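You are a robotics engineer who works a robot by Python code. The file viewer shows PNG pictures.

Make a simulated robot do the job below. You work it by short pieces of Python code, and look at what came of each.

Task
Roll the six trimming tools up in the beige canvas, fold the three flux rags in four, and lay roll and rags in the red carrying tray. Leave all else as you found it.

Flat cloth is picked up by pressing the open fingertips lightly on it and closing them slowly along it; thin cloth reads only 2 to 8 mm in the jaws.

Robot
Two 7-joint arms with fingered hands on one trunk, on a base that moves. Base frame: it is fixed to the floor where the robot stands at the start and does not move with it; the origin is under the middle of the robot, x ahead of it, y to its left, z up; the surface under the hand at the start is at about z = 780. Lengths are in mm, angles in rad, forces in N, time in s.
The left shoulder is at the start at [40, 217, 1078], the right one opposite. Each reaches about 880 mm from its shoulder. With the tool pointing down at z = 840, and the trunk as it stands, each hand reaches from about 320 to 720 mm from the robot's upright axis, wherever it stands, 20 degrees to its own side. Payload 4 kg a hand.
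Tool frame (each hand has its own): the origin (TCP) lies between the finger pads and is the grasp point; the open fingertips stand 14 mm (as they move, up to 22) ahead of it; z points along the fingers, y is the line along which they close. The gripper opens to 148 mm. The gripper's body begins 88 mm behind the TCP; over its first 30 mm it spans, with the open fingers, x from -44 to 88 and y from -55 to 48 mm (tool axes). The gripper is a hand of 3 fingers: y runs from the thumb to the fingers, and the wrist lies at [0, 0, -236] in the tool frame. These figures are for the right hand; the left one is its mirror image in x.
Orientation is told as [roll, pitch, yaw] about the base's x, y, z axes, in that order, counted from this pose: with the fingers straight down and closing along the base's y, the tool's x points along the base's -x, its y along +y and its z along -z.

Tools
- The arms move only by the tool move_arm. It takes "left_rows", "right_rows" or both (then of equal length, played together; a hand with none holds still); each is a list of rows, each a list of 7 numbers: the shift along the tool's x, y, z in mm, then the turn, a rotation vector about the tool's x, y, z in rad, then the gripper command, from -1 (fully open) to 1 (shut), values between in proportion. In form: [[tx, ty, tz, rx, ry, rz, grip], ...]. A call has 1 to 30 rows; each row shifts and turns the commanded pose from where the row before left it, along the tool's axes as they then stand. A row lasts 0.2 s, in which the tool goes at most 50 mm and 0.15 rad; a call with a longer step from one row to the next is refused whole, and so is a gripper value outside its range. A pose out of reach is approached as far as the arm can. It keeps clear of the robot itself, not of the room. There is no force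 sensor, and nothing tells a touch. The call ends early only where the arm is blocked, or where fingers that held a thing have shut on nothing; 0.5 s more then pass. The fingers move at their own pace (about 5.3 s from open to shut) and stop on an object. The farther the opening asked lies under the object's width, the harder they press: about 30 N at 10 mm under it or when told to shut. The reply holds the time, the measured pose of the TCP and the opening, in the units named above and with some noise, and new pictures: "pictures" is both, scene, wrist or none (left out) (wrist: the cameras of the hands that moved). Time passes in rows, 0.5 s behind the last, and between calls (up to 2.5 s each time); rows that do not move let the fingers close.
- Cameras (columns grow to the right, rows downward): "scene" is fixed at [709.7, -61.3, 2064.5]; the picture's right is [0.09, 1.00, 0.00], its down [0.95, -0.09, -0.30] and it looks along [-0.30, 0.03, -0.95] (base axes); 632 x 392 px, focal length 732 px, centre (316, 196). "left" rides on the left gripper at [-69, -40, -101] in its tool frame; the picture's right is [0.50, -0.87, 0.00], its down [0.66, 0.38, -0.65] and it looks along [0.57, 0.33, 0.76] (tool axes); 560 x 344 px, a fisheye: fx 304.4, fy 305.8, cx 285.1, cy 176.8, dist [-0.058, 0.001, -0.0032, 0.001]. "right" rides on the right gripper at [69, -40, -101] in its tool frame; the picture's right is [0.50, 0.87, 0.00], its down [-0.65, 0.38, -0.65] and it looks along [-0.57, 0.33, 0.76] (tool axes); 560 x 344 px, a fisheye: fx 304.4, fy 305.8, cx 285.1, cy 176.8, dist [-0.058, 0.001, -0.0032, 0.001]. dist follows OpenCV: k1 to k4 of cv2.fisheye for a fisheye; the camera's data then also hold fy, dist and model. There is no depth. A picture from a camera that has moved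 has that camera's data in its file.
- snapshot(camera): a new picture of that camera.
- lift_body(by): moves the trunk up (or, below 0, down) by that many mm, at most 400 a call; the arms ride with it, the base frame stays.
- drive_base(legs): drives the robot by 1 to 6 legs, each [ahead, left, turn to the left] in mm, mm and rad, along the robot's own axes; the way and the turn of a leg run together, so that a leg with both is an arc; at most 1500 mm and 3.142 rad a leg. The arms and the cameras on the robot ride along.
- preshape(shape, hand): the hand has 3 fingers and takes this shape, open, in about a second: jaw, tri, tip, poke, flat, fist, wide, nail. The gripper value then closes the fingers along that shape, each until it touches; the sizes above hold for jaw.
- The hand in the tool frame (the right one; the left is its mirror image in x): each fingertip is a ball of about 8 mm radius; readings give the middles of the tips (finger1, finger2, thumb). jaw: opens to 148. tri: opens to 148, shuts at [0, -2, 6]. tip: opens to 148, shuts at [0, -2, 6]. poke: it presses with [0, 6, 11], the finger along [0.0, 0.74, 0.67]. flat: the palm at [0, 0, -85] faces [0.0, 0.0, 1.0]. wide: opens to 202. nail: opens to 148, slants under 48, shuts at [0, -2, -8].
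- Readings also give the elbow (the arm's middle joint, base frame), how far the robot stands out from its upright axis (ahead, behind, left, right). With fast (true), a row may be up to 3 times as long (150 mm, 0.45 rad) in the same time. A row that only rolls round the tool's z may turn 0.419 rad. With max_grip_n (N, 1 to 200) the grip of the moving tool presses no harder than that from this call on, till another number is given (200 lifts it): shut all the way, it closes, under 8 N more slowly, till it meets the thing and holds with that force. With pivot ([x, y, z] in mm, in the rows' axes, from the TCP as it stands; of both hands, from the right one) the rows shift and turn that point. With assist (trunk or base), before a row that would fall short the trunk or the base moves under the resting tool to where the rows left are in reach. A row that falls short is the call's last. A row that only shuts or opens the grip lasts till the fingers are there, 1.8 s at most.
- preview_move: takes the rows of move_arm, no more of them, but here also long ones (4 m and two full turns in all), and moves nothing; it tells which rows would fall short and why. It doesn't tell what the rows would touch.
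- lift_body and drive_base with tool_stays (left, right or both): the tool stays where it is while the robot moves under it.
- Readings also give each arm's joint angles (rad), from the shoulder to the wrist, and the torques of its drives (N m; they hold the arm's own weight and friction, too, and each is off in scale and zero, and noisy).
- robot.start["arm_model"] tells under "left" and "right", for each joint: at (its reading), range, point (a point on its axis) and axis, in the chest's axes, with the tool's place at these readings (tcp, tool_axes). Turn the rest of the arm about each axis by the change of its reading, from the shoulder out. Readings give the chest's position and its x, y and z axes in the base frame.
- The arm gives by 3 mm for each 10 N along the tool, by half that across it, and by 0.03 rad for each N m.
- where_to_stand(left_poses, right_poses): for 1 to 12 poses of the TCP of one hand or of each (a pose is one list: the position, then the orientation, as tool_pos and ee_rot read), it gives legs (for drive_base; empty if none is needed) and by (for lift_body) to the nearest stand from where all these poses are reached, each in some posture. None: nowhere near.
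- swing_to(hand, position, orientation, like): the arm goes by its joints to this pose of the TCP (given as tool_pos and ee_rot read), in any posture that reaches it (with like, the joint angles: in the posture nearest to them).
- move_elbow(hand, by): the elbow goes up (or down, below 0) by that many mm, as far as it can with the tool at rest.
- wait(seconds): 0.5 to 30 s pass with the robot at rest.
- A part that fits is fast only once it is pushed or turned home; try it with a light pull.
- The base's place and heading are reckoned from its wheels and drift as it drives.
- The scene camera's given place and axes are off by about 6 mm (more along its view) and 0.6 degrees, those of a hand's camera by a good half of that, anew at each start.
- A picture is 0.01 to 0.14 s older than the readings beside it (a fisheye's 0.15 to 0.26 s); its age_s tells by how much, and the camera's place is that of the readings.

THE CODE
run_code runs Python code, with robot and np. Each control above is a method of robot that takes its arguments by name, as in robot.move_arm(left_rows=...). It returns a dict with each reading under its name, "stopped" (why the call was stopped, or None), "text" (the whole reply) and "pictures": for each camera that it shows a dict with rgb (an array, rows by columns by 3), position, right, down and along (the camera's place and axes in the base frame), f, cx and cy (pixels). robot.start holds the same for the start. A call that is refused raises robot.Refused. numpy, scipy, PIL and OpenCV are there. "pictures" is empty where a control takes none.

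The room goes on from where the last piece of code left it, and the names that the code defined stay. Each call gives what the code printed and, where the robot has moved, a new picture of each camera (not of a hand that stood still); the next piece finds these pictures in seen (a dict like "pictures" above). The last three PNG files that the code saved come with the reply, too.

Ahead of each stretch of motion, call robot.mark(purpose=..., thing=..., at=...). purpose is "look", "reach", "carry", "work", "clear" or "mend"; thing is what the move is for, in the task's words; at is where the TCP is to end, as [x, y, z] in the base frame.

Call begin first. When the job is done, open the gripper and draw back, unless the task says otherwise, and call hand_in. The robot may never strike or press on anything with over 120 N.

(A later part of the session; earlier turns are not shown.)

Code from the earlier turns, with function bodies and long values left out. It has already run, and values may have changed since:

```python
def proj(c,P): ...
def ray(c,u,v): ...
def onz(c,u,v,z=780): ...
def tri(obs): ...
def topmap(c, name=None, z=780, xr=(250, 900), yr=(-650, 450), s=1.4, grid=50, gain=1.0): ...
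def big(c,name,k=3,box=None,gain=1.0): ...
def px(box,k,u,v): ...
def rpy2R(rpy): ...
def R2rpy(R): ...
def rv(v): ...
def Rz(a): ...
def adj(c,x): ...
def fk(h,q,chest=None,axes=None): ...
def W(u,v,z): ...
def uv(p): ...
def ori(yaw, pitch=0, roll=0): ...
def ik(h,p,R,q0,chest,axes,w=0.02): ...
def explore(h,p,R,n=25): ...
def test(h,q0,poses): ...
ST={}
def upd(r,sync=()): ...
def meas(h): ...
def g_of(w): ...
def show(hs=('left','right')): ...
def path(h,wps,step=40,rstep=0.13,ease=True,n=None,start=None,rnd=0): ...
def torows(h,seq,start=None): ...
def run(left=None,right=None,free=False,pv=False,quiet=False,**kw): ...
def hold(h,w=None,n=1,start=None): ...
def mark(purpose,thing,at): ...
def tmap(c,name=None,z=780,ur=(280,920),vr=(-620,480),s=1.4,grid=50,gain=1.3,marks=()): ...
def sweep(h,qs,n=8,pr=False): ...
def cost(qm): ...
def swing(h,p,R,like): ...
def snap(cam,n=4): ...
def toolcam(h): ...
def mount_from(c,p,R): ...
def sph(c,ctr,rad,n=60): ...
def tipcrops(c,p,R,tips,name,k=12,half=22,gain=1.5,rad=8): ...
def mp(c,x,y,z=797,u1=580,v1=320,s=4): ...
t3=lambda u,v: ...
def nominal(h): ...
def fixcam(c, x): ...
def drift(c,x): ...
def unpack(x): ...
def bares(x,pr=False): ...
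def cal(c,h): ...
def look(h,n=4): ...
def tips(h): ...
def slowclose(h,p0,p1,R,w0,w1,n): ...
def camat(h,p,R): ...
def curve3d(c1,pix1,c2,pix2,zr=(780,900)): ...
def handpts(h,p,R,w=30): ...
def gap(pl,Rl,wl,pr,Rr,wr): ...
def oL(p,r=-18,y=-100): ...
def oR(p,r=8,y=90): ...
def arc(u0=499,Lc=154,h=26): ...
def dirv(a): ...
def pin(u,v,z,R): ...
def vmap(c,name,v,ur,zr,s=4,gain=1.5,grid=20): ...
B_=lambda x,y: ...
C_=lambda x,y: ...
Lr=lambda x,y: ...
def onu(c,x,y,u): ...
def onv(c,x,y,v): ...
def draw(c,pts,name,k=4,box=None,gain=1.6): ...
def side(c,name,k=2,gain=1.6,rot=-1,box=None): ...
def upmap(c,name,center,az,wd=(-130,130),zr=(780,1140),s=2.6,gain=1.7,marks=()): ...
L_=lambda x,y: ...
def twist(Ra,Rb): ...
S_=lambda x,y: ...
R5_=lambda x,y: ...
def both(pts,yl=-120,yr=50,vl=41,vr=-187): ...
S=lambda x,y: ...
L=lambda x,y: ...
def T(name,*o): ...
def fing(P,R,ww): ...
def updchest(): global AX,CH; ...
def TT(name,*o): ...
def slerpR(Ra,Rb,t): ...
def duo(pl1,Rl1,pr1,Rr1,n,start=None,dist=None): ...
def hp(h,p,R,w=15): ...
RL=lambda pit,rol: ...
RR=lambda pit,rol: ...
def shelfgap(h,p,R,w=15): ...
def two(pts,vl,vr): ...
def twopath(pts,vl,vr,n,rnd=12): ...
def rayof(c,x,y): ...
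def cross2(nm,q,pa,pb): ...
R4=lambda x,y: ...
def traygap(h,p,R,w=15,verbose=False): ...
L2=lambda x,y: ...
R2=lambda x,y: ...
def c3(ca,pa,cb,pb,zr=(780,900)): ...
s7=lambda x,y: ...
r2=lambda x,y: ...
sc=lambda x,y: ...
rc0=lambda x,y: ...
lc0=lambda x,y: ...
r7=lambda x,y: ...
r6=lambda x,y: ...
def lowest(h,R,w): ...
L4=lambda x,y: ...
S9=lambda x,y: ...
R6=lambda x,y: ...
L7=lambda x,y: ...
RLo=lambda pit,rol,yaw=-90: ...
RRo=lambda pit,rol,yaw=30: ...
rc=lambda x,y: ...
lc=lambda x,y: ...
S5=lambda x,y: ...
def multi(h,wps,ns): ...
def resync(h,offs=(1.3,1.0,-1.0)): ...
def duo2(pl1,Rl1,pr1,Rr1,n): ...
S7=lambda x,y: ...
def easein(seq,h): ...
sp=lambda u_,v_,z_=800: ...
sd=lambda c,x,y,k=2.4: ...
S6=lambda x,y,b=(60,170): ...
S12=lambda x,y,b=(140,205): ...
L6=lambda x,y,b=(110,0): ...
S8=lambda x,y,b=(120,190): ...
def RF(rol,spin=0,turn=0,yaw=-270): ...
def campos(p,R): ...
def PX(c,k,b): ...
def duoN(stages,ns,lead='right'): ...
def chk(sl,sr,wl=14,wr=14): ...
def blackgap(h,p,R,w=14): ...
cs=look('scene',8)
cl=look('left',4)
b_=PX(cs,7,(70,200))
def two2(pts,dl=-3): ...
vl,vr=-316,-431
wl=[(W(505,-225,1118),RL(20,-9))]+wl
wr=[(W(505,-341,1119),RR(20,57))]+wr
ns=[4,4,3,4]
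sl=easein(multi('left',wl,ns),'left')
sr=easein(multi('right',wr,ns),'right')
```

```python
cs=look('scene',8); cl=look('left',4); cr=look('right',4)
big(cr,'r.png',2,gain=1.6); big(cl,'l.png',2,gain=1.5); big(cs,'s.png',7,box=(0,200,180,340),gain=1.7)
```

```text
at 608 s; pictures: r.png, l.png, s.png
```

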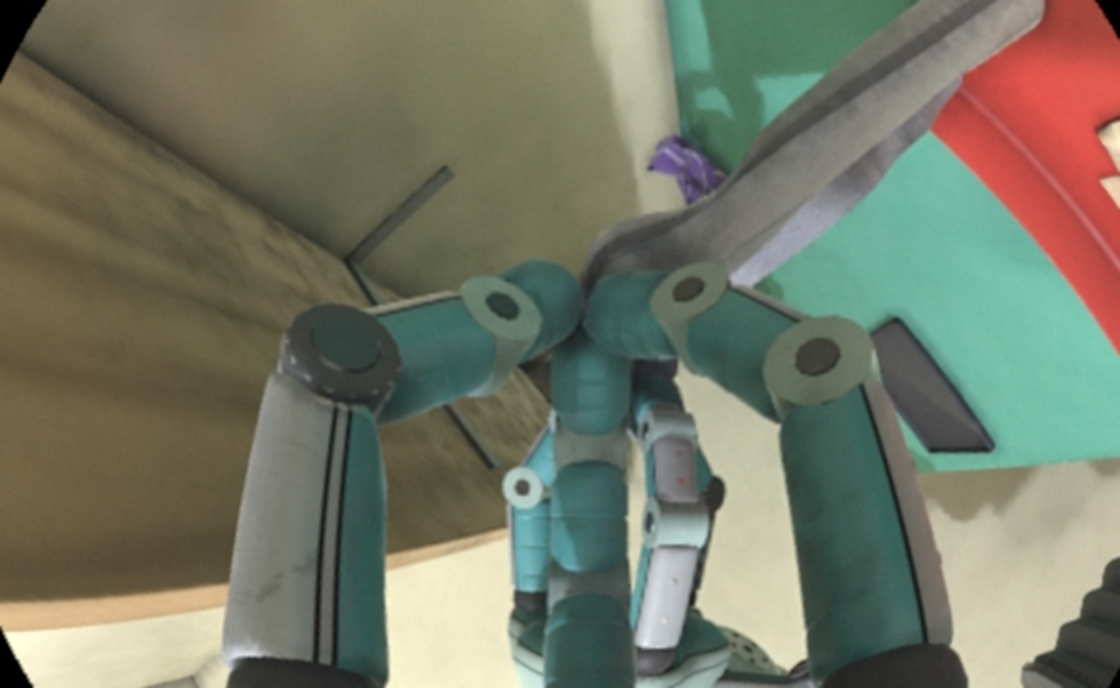

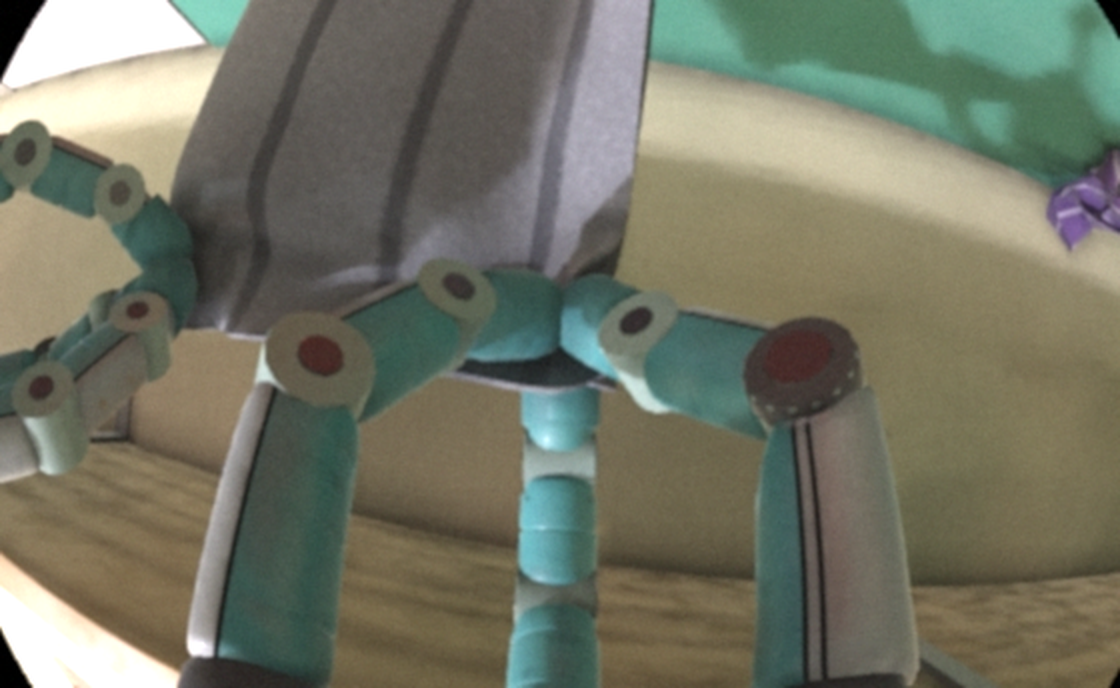

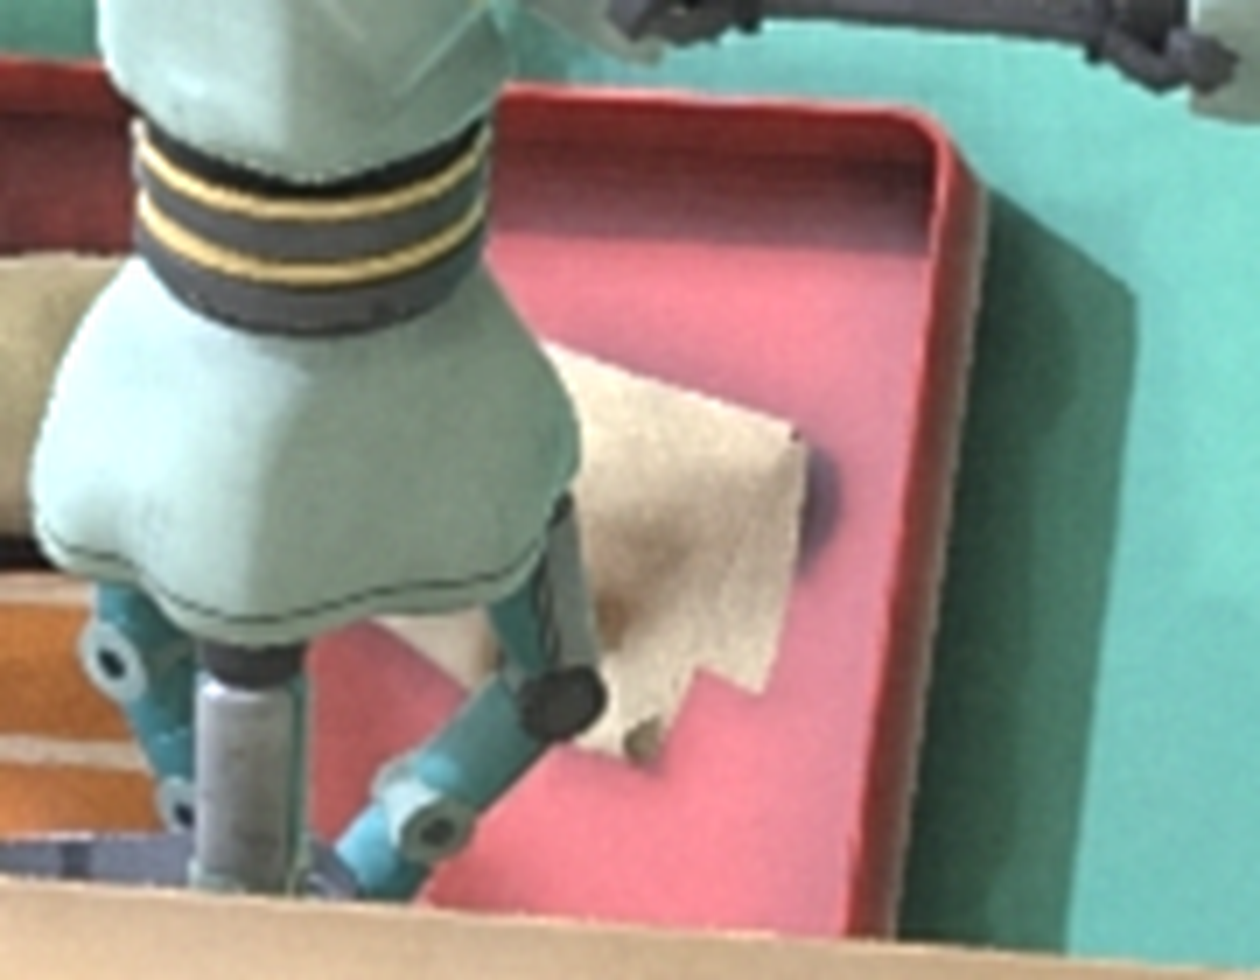

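```python
for z_ in (795,805,815): print(z_,[uv(onz(*rc(x,y),z_)).round(0) for x,y in[(962,80),(1040,25),(1043,5),(920,3)]])
tmap(cr,'a.png',z=800,ur=(500,700),vr=(-470,-230),s=4,grid=20,gain=1.6)
```

```text
795 [array([ 614., -290.,  795.]), array([ 591., -371.,  795.]), array([ 594., -384.,  795.]), array([ 656., -320.,  795.])]
805 [array([ 612., -300.,  805.]), array([ 590., -378.,  805.]), array([ 593., -390.,  805.]), array([ 652., -329.,  805.])]
815 [array([ 610., -310.,  815.]), array([ 589., -385.,  815.]), array([ 592., -396.,  815.]), array([ 649., -338.,  815.])]
at 608 s; pictures: a.png
```

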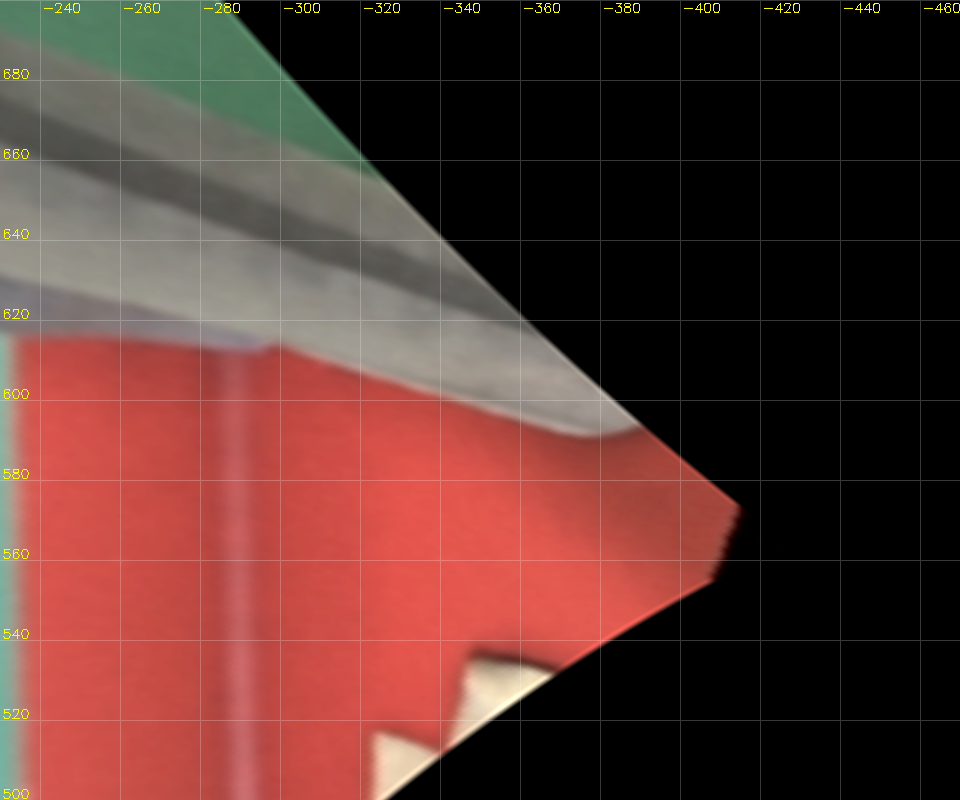

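```python
wl,wr=two2([(611,1044,43,-8,55),(597,1023,41,-8,55),(551,983,34,-8,55),(476,954,20,-8,54),(440,918,10,-8,52),(424,886,4,-8,50)],dl=-1)
ns=[2,2,3,4,3,3]
sl=multi('left',wl,ns); sr=multi('right',wr,ns)
chk(sl,sr)
mark('work','grey flux rag',wr[-1][0])
run(left=sl,right=sr)
print(ST['left_fingertips'],ST['right_fingertips'])
cs=look('scene',8); cl=look('left',4); cr=look('right',4)
big(cr,'r.png',2,gain=1.6); big(cl,'l.png',2,gain=1.5); tmap(cs,'s.png',z=790,ur=(360,600),vr=(-490,-230),s=3.5,grid=20,gain=1.5)
```

```text
dist [111, 111, 111, 111, 111, 110, 110, 110, 110, 110, 110, 110, 110, 110, 110, 110, 110]
gap 44.1 shelf 40 64 tray 45 41 low 868 863
left 17 max step 20.3 0.061
right 17 max step 20.3 0.061
every row is in reach

left uvz [ 424.  -314.5  885.8] meas-cmd [-0.   1.5  0.8] drot [-0.009 -0.001 -0.004] w 15.5 q [ 1.61  0.08 -1.48  1.76  2.11 -1.84  1.22] elbow [4.060e+02 1.000e+00 1.095e+03]
right uvz [ 427.5 -428.8  883.4] meas-cmd [ 3.5  2.2 -2.6] drot [ 0.003 -0.001  0.   ] w 12.2 q [ 1.35  1.25 -1.44  1.98 -1.25  1.11  0.2 ] elbow [ 178. -767. 1051.]
t 613.3 stopped None chest [   4. -215. 1077.]
[[-7.5, 1.3, 1.2], [9.0, 5.0, 3.4], [0.4, -7.9, 2.0]] [[4.4, 5.9, 3.3], [-4.9, 4.4, 2.6], [-0.5, -10.2, 4.6]]
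at 613 s; pictures: scene, right, left, r.png, l.png, s.png
```

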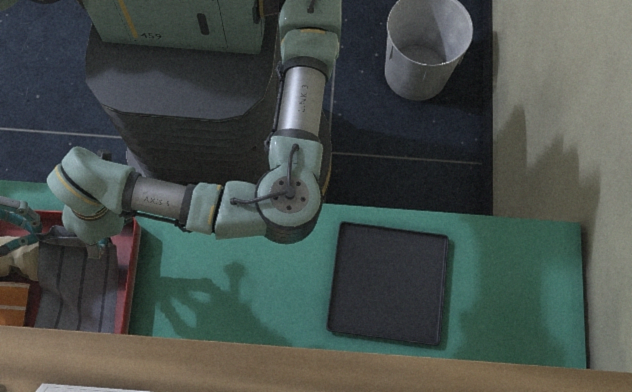

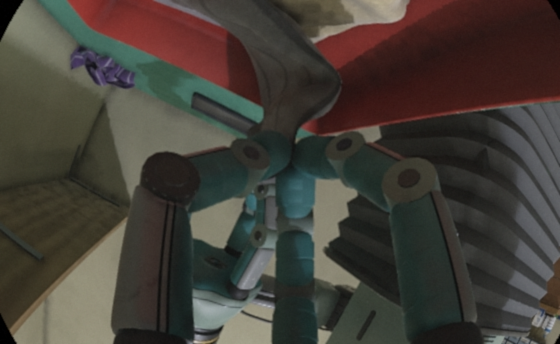

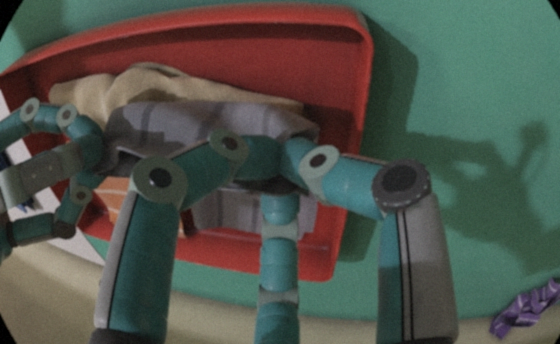

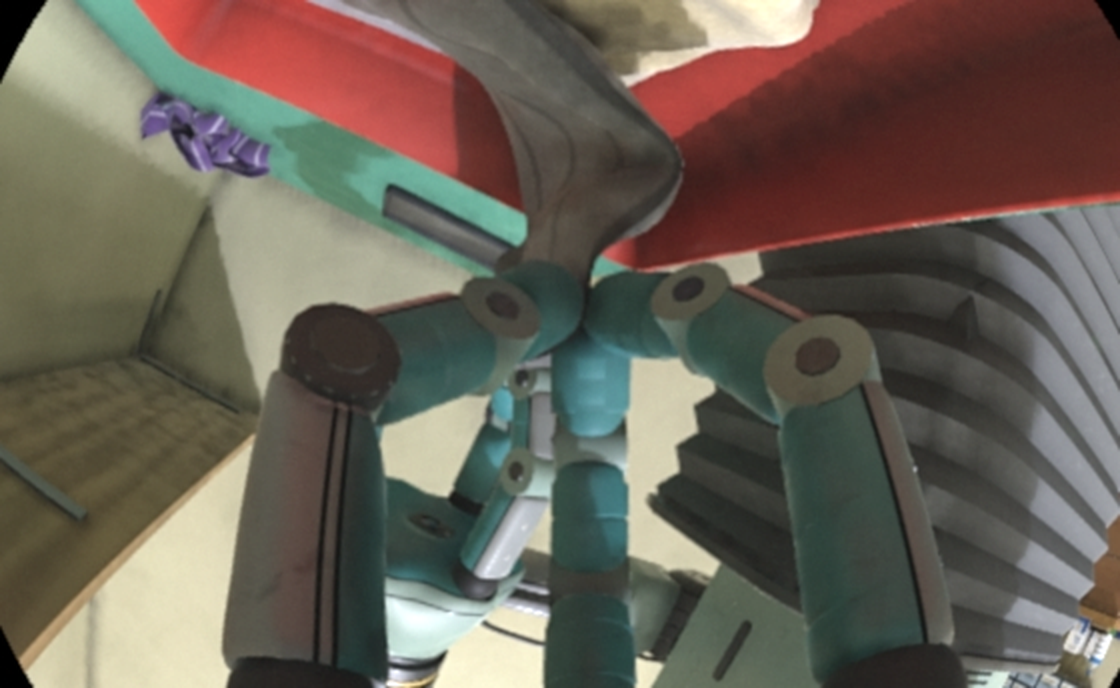

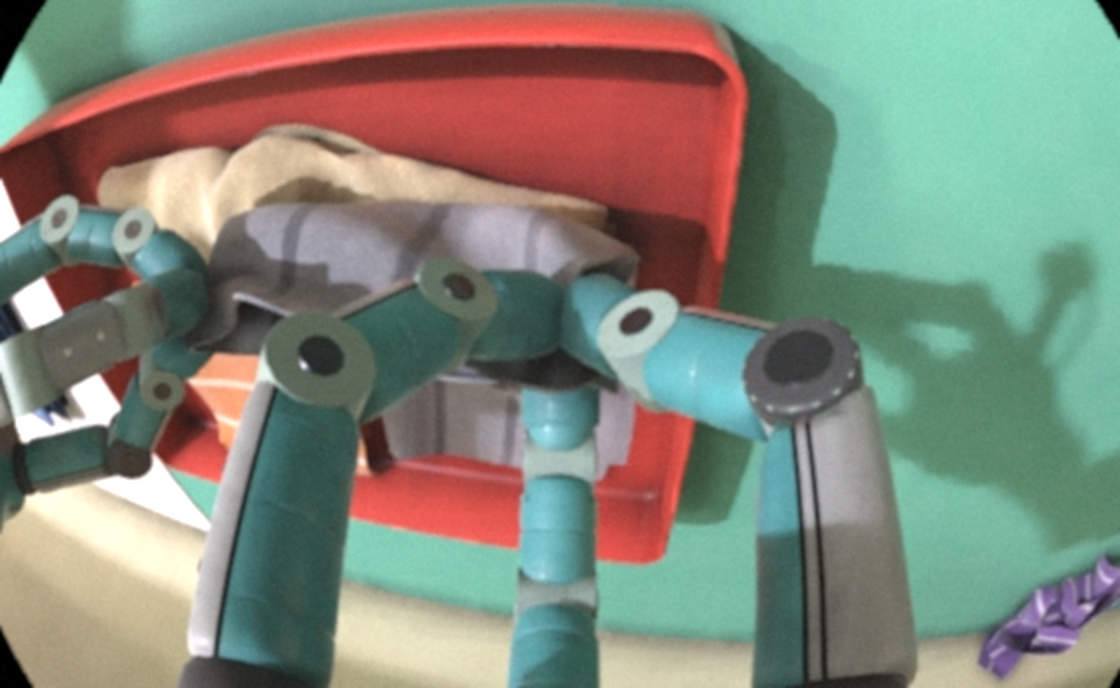

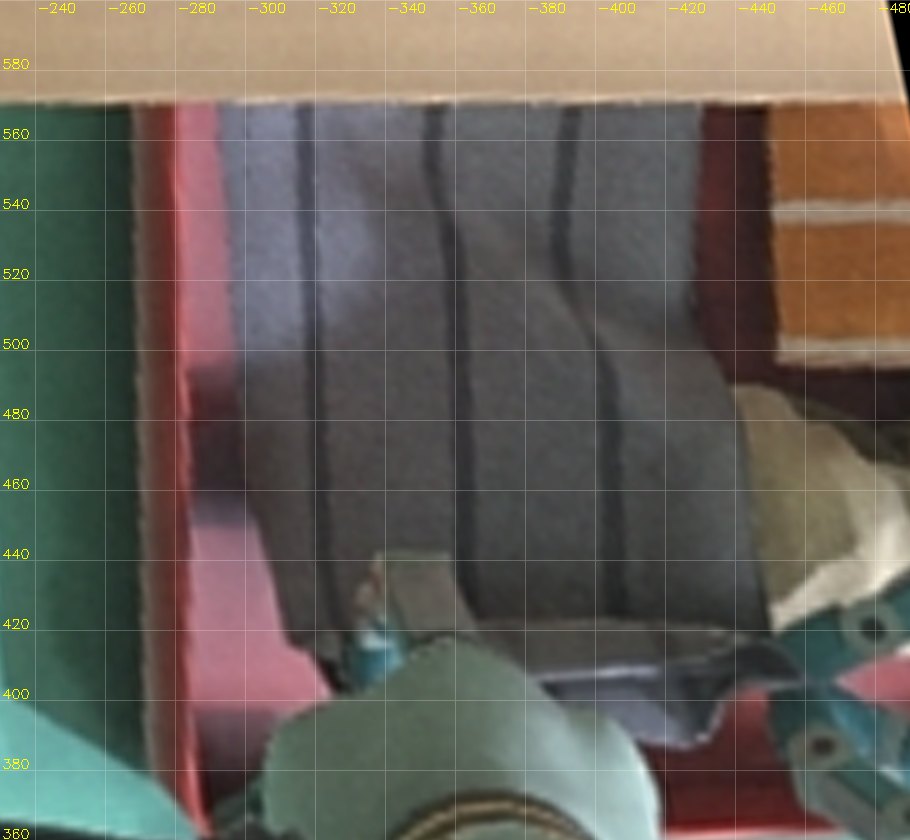

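```python
print([uv(onz(*lc(x,y),788)).round(0) for x,y in[(392,462),(440,453),(510,462),(600,478),(627,463),(634,400)]])
print([uv(onz(*lc(x,y),783)).round(0) for x,y in[(650,497),(610,495)]])
tmap(cl,'a.png',z=787,ur=(520,680),vr=(-470,-250),s=4.5,grid=20,gain=1.6)
```

```text
[array([ 640., -439.,  788.]), array([ 620., -403.,  788.]), array([ 619., -361.,  788.]), array([ 622., -309.,  788.]), array([ 605., -295.,  788.]), array([ 553., -296.,  788.])]
[array([ 644., -279.,  783.]), array([ 647., -303.,  783.])]
at 613 s; pictures: a.png
```

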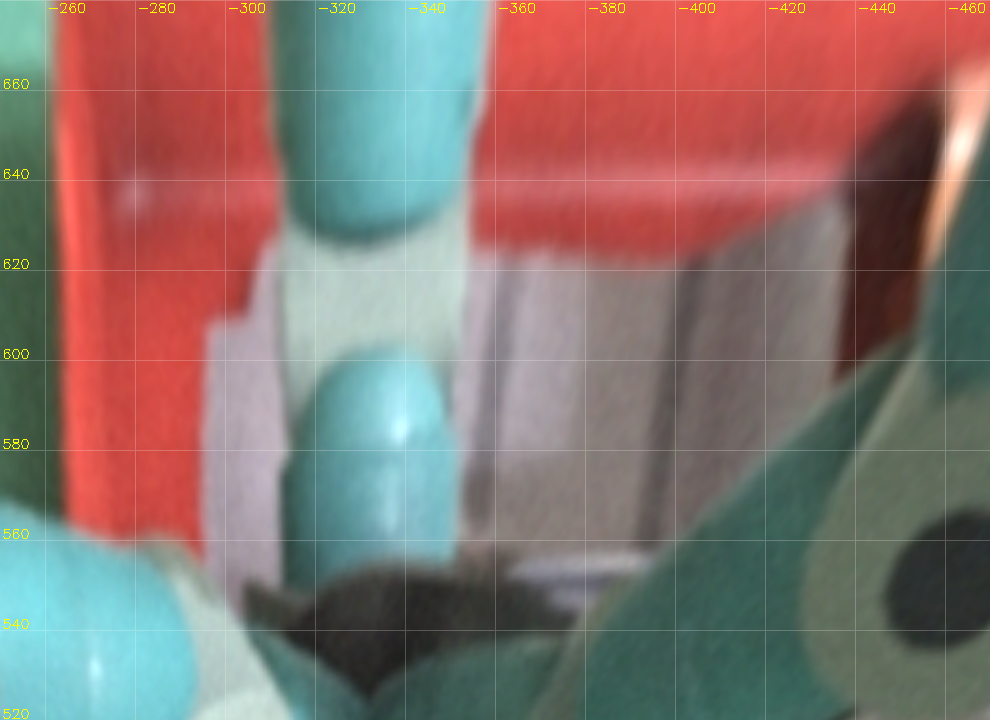

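```python
vl,vr=-315,-430
wl,wr=two2([(470,886,1,-8,50),(522,885,0,-8,49),(570,862,-1,-6,47),(597,832,-3,-2,45)],dl=0)
ns=[3,3,3,3]
sl=easein(multi('left',wl,ns),'left'); sr=easein(multi('right',wr,ns),'right')
chk(sl,sr)
print(traygap('left',*wl[-1],32),traygap('right',*wr[-1],32))
for rl in (-8,-2,6): print(rl,traygap('left',wl[-1][0],RL(-3,rl),14),traygap('left',wl[-1][0],RL(-3,rl),32))
```

```text
dist [110, 110, 110, 110, 110, 110, 110, 110, 110, 110, 110, 110, 111]
gap 49.7 shelf 25 94 tray 8 8 low 816 810
left 13 max step 17.7 0.026
right 13 max step 17.7 0.017
every row is in reach

(3, 816) (3, 805)
-8 (8, 816) (3, 815)
-2 (8, 816) (3, 816)
6 (8, 816) (3, 815)
at 613 s; pictures: scene
```

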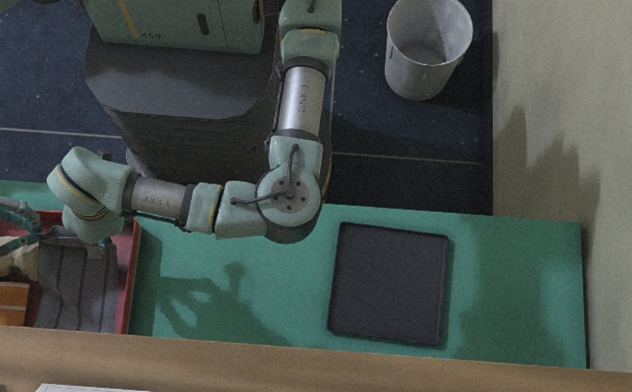

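```python
wl,wr=two2([(470,886,1,-8,50),(522,885,1,-8,49),(569,861,0,-7,47),(594,831,-2,-6,45)],dl=0)
sl=easein(multi('left',wl,ns),'left'); sr=easein(multi('right',wr,ns),'right')
mark('work','grey flux rag',wr[-1][0])
run(left=sl,right=sr)
cs=look('scene',8); cl=look('left',4); cr=look('right',4)
big(cr,'r.png',2,gain=1.8); big(cl,'l.png',2,gain=1.6); tmap(cs,'s.png',z=800,ur=(400,600),vr=(-490,-230),s=3.5,grid=20,gain=1.5)
```

```text
left uvz [ 595.6 -314.6  832. ] meas-cmd [1.6 0.4 1. ] drot [-0.004  0.001 -0.001] w 15.5 q [ 1.48 -0.21 -1.34  0.65  2.05 -1.93  0.42] elbow [ 390. -100. 1056.]
right uvz [ 597.5 -427.4  829.1] meas-cmd [ 3.5  2.6 -1.9] drot [-0.     0.    -0.002] w 12.2 q [ 1.41  0.72 -1.52  1.04 -1.32  1.55 -0.31] elbow [ 328. -650. 1033.]
t 616.5 stopped None chest [   5. -215. 1079.]
at 617 s; pictures: scene, right, left, r.png, l.png, s.png
```

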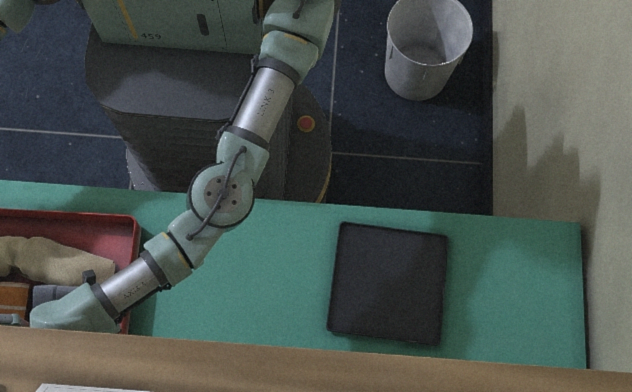

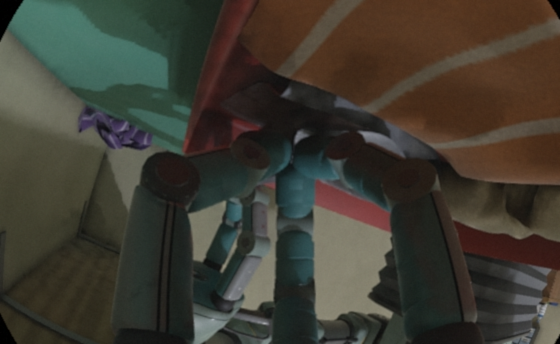

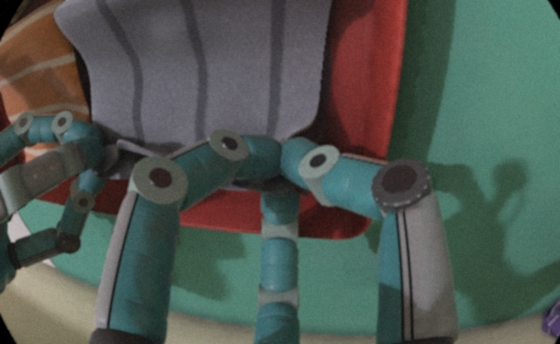

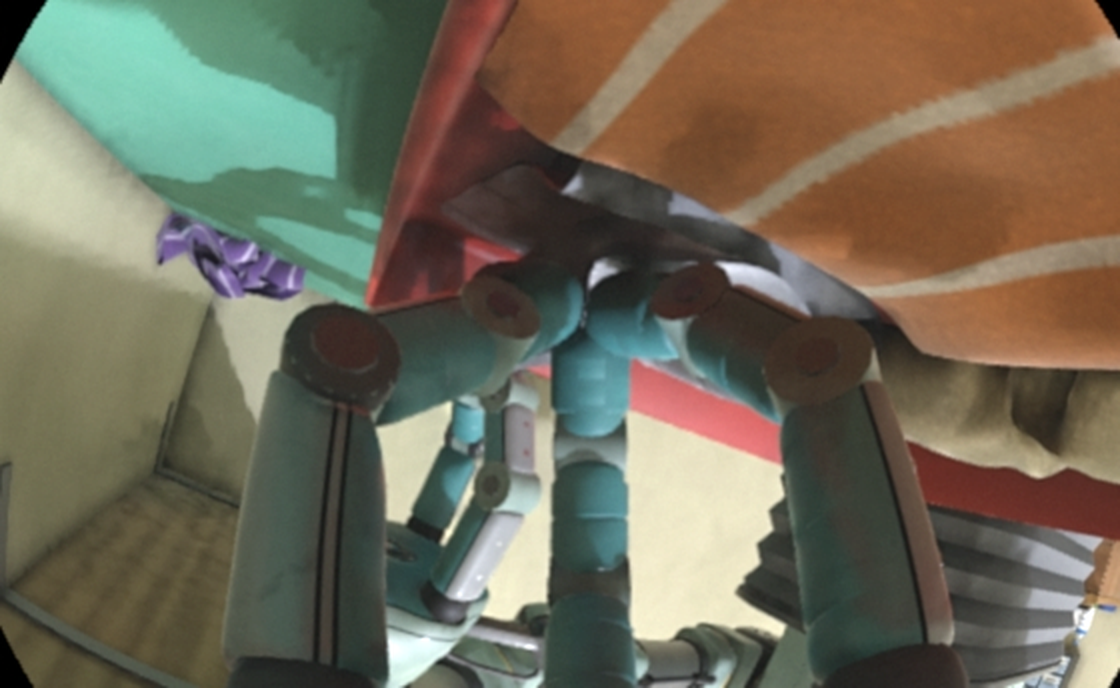

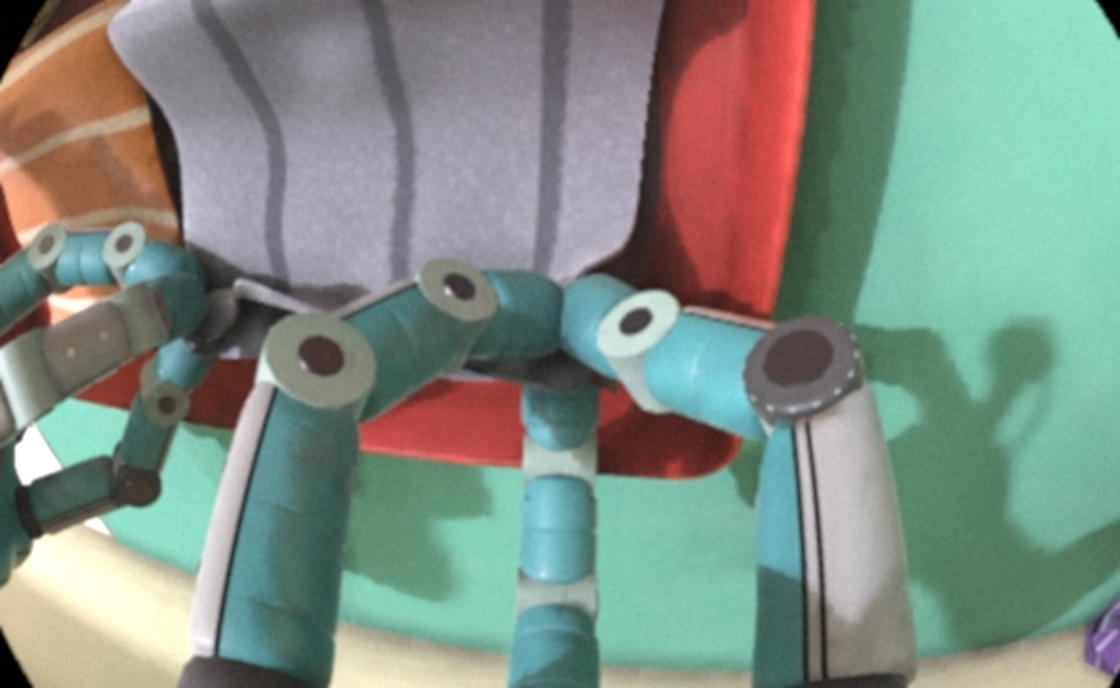

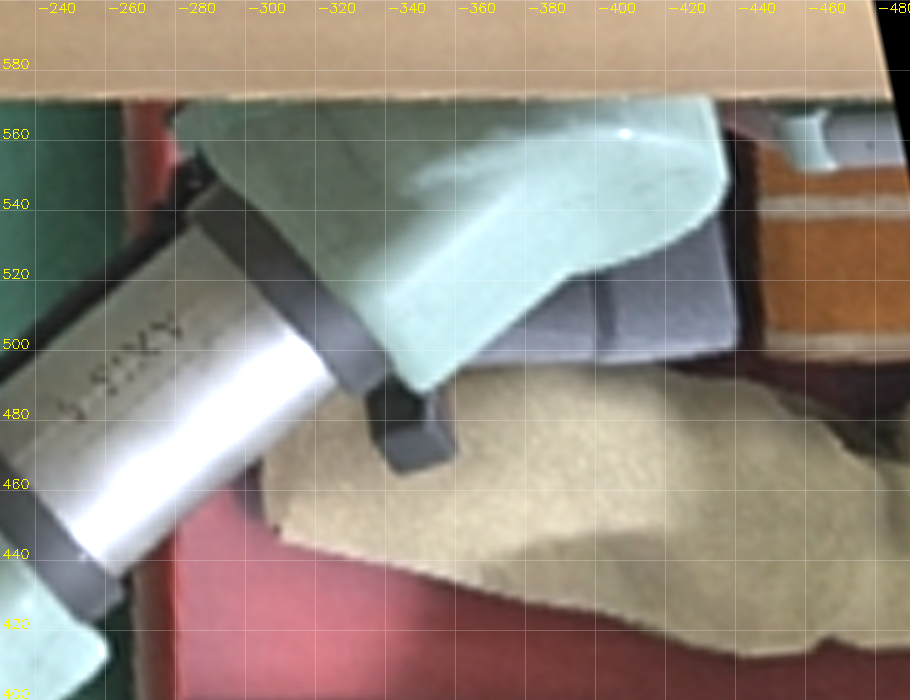

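```python
sl=hold('left',30,1); sr=hold('right',30,1)
sl+=path('left',[(W(603,-314,868),RL(10,-7),32),(W(585,-300,915),RL(22,-12),36)],n=7,rnd=0.5,start=sl[-1])
sr+=path('right',[(W(603,-440,866),RR(6,44),32),(W(575,-450,920),RR(14,28),36)],n=7,rnd=0.5,start=sr[-1])
chk(sl,sr,32,32)
mark('clear','grey flux rag',W(575,-450,920))
run(left=sl,right=sr)
cs=look('scene',8); cl=look('left',4); cr=look('right',4)
big(cr,'r.png',2,gain=1.6); big(cl,'l.png',2,gain=1.6); tmap(cs,'s.png',z=800,ur=(400,600),vr=(-490,-230),s=3.5,grid=20,gain=1.5)
```

```text
dist [110, 113, 119, 124, 129, 136, 143, 147]
gap 44.2 shelf 29 43 tray 4 5 low 814 803
left 8 max step 16.8 0.073
right 8 max step 19.2 0.075
every row is in reach

left uvz [ 585.1 -299.2  916.2] meas-cmd [0.1 0.8 1.2] drot [-0.002  0.001 -0.003] w 35.8 q [ 1.58  0.1  -1.4   1.47  1.76 -1.76  0.89] elbow [ 407.   11. 1085.]
right uvz [ 578.4 -448.4  917.5] meas-cmd [ 3.4  1.6 -2.5] drot [ 0.001 -0.003  0.001] w 33.7 q [ 1.69  0.93 -1.61  1.6  -1.65  1.33  0.31] elbow [ 280. -704. 1106.]
t 619.5 stopped None chest [   5. -215. 1078.]
at 620 s; pictures: scene, right, left, r.png, l.png, s.png
```

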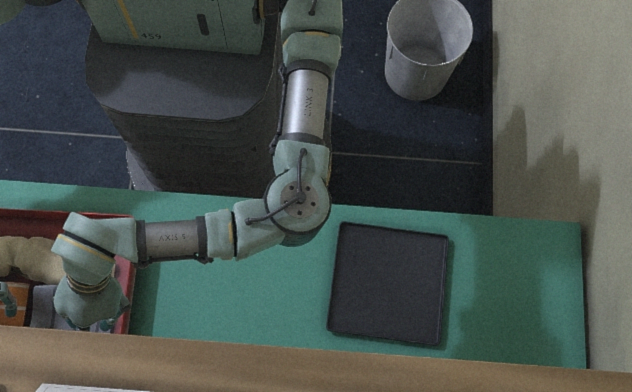

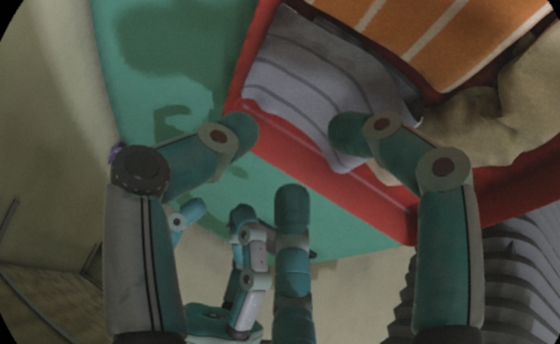

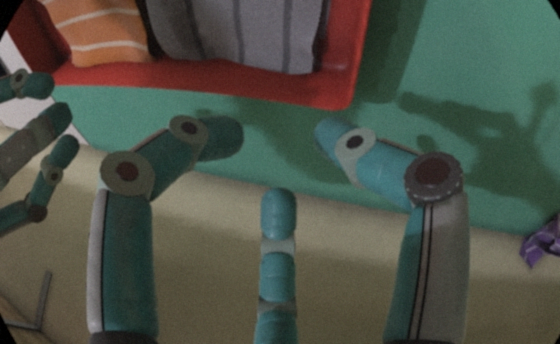

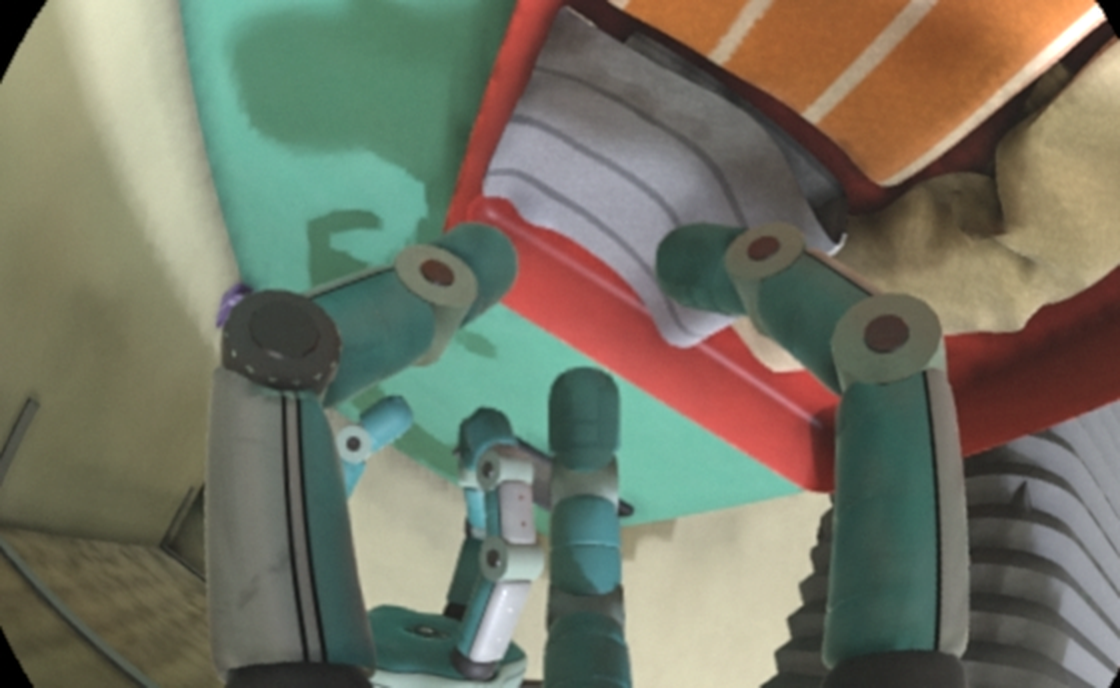

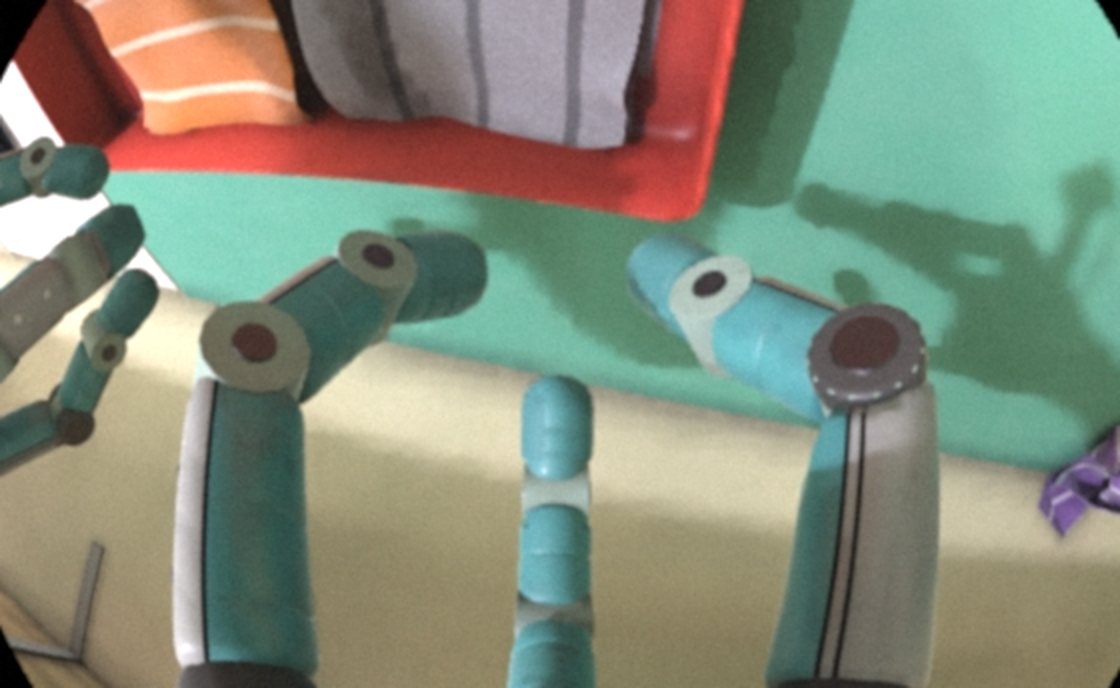

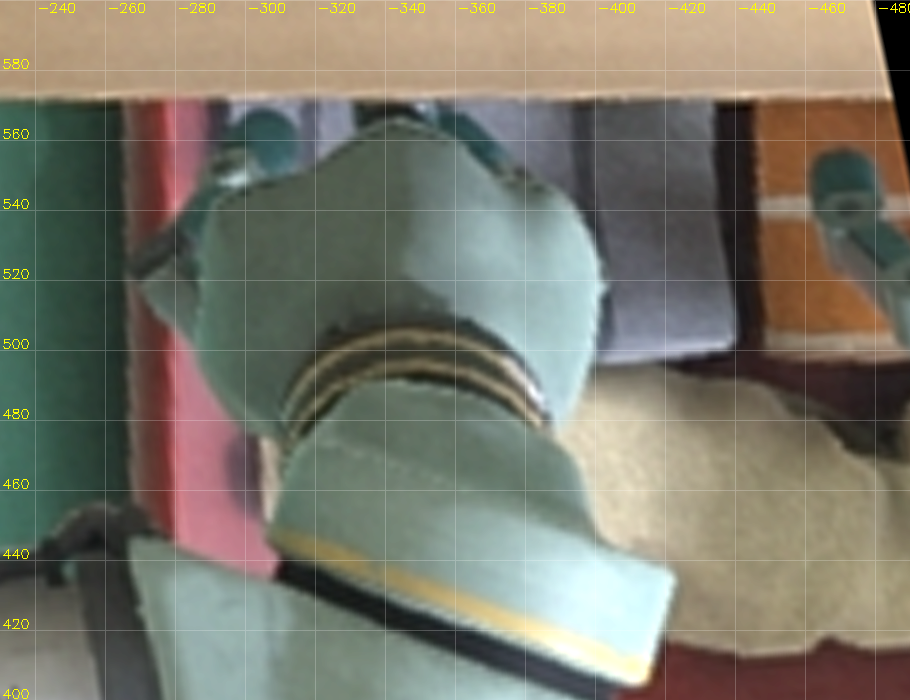

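```python
sl=path('left',[(W(570,-120,935),RL(24,-4),40),(W(600,90,905),RL(30,6),42)],n=13,rnd=1)
sr=path('right',[(W(480,-290,960),RR(10,55),42)],n=13)
chk(sl,sr,42,42)
mark('reach','purple flux rag',W(705,177,800))
run(left=sl,right=sr)
cl=look('left',6); cr=look('right',4); cl1=cl; cr1=cr
big(cr,'r.png',2,gain=1.4); big(cl,'l.png',2,gain=1.5)
```

```text
dist [157, 177, 197, 217, 237, 257, 278, 299, 321, 343, 366, 389, 399]
gap 73.8 shelf 62 48 tray 63 93 low 881 892
left 13 max step 33.0 0.031
right 13 max step 15.9 0.04
every row is in reach

left uvz [601.1  91.5 903.9] meas-cmd [ 1.1  1.5 -1.1] drot [-0.009  0.005 -0.005] w 41.6 q [ 1.48  0.9  -1.34  1.83  1.65 -1.79  0.38] elbow [ 289.  272. 1063.]
right uvz [ 482.1 -288.4  958.2] meas-cmd [ 2.1  1.6 -1.8] drot [ 0.002 -0.005  0.004] w 39.8 q [ 1.5   0.94 -1.42  2.01 -1.45  0.87  0.78] elbow [ 278. -707. 1065.]
t 623.4 stopped None chest [   4. -213. 1078.]
at 623 s; pictures: scene, right, left, r.png, l.png
```

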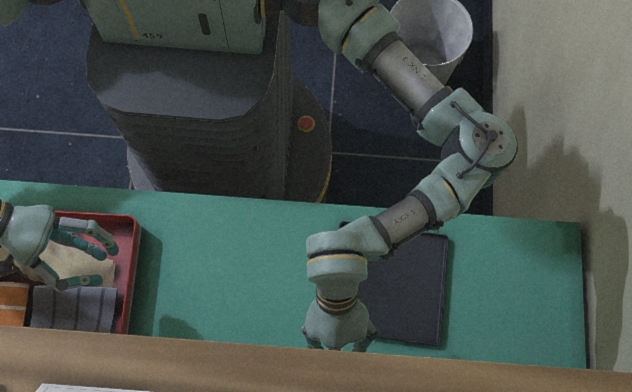

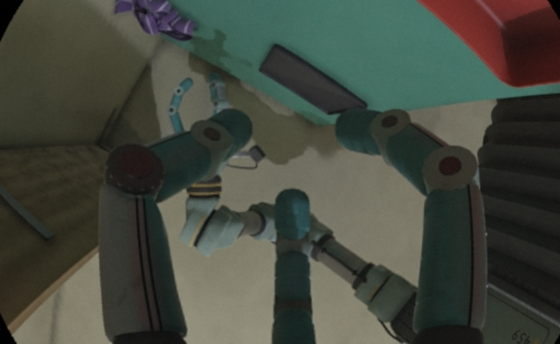

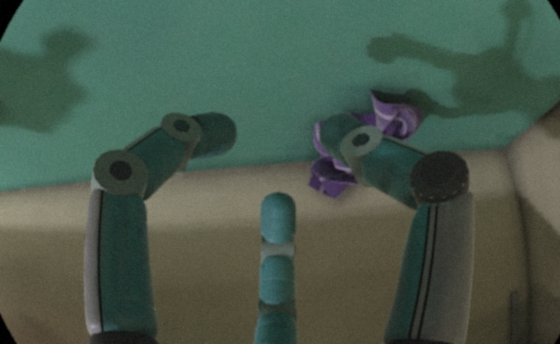

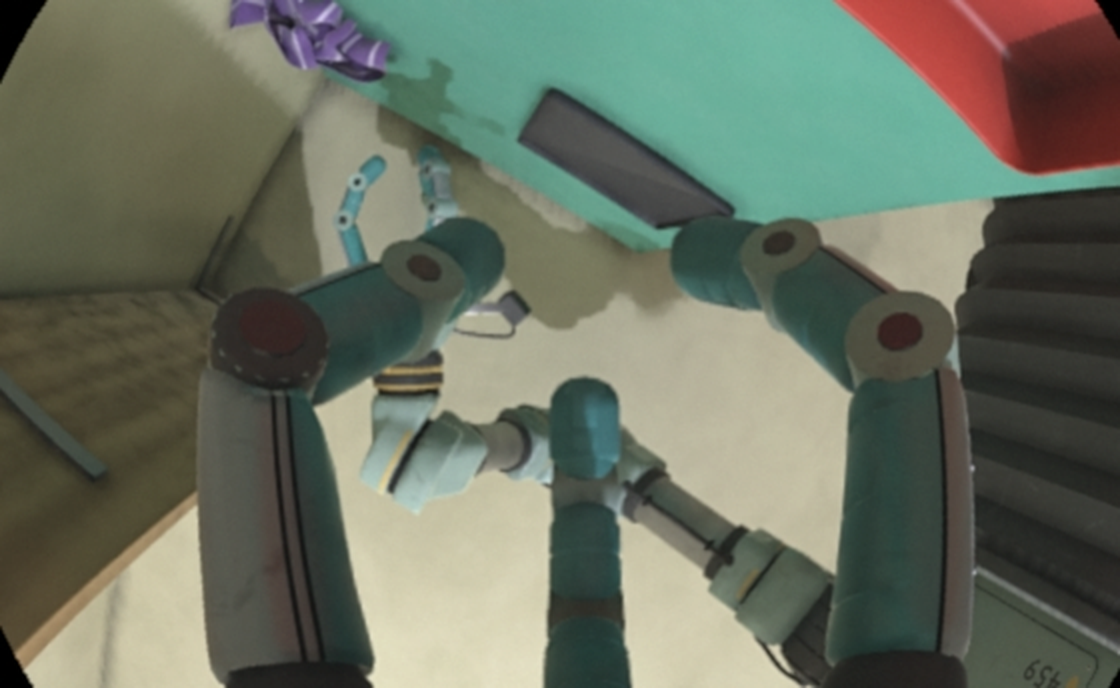

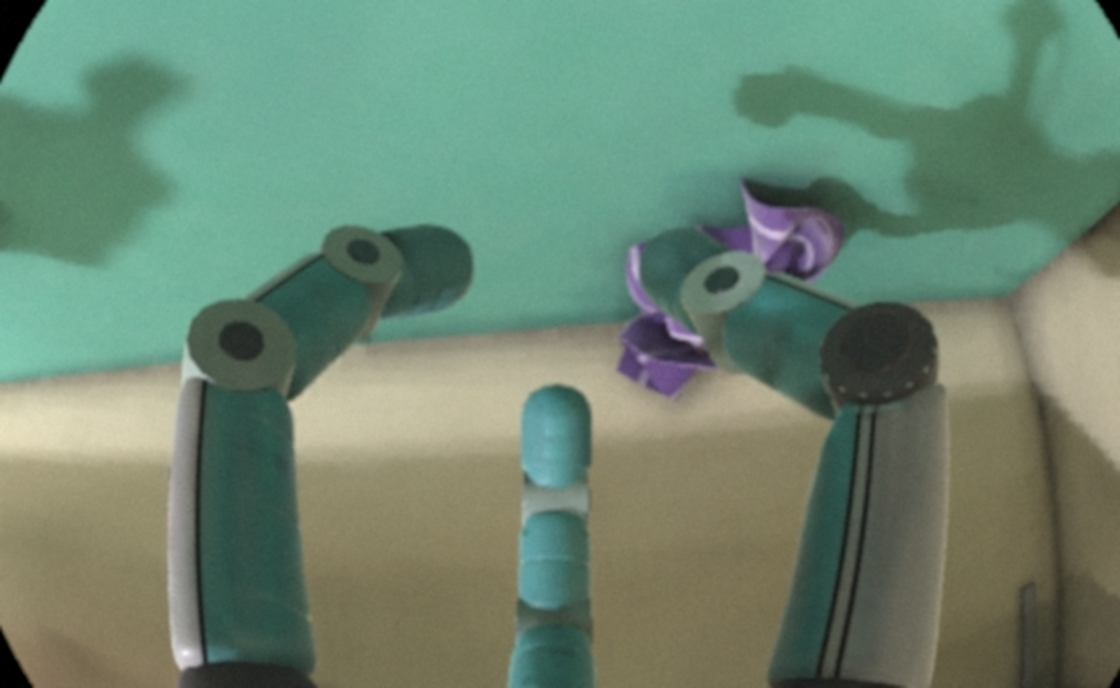

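```python
big(cl,'l.png',8,box=(300,75,440,205),gain=1.7); big(cr,'r.png',12,box=(110,0,205,50),gain=1.7)
TT('tip',lc(742,180),rc(390,42))
print([uv(onz(*lc(742,180),z_)).round(0) for z_ in (782,790,800,810)])
```

```text
tip [723.3 192.  778.3] [1. 1.]
[array([720., 190., 782.]), array([708., 186., 790.]), array([694., 180., 800.]), array([680., 174., 810.])]
at 623 s; pictures: l.png, r.png
```

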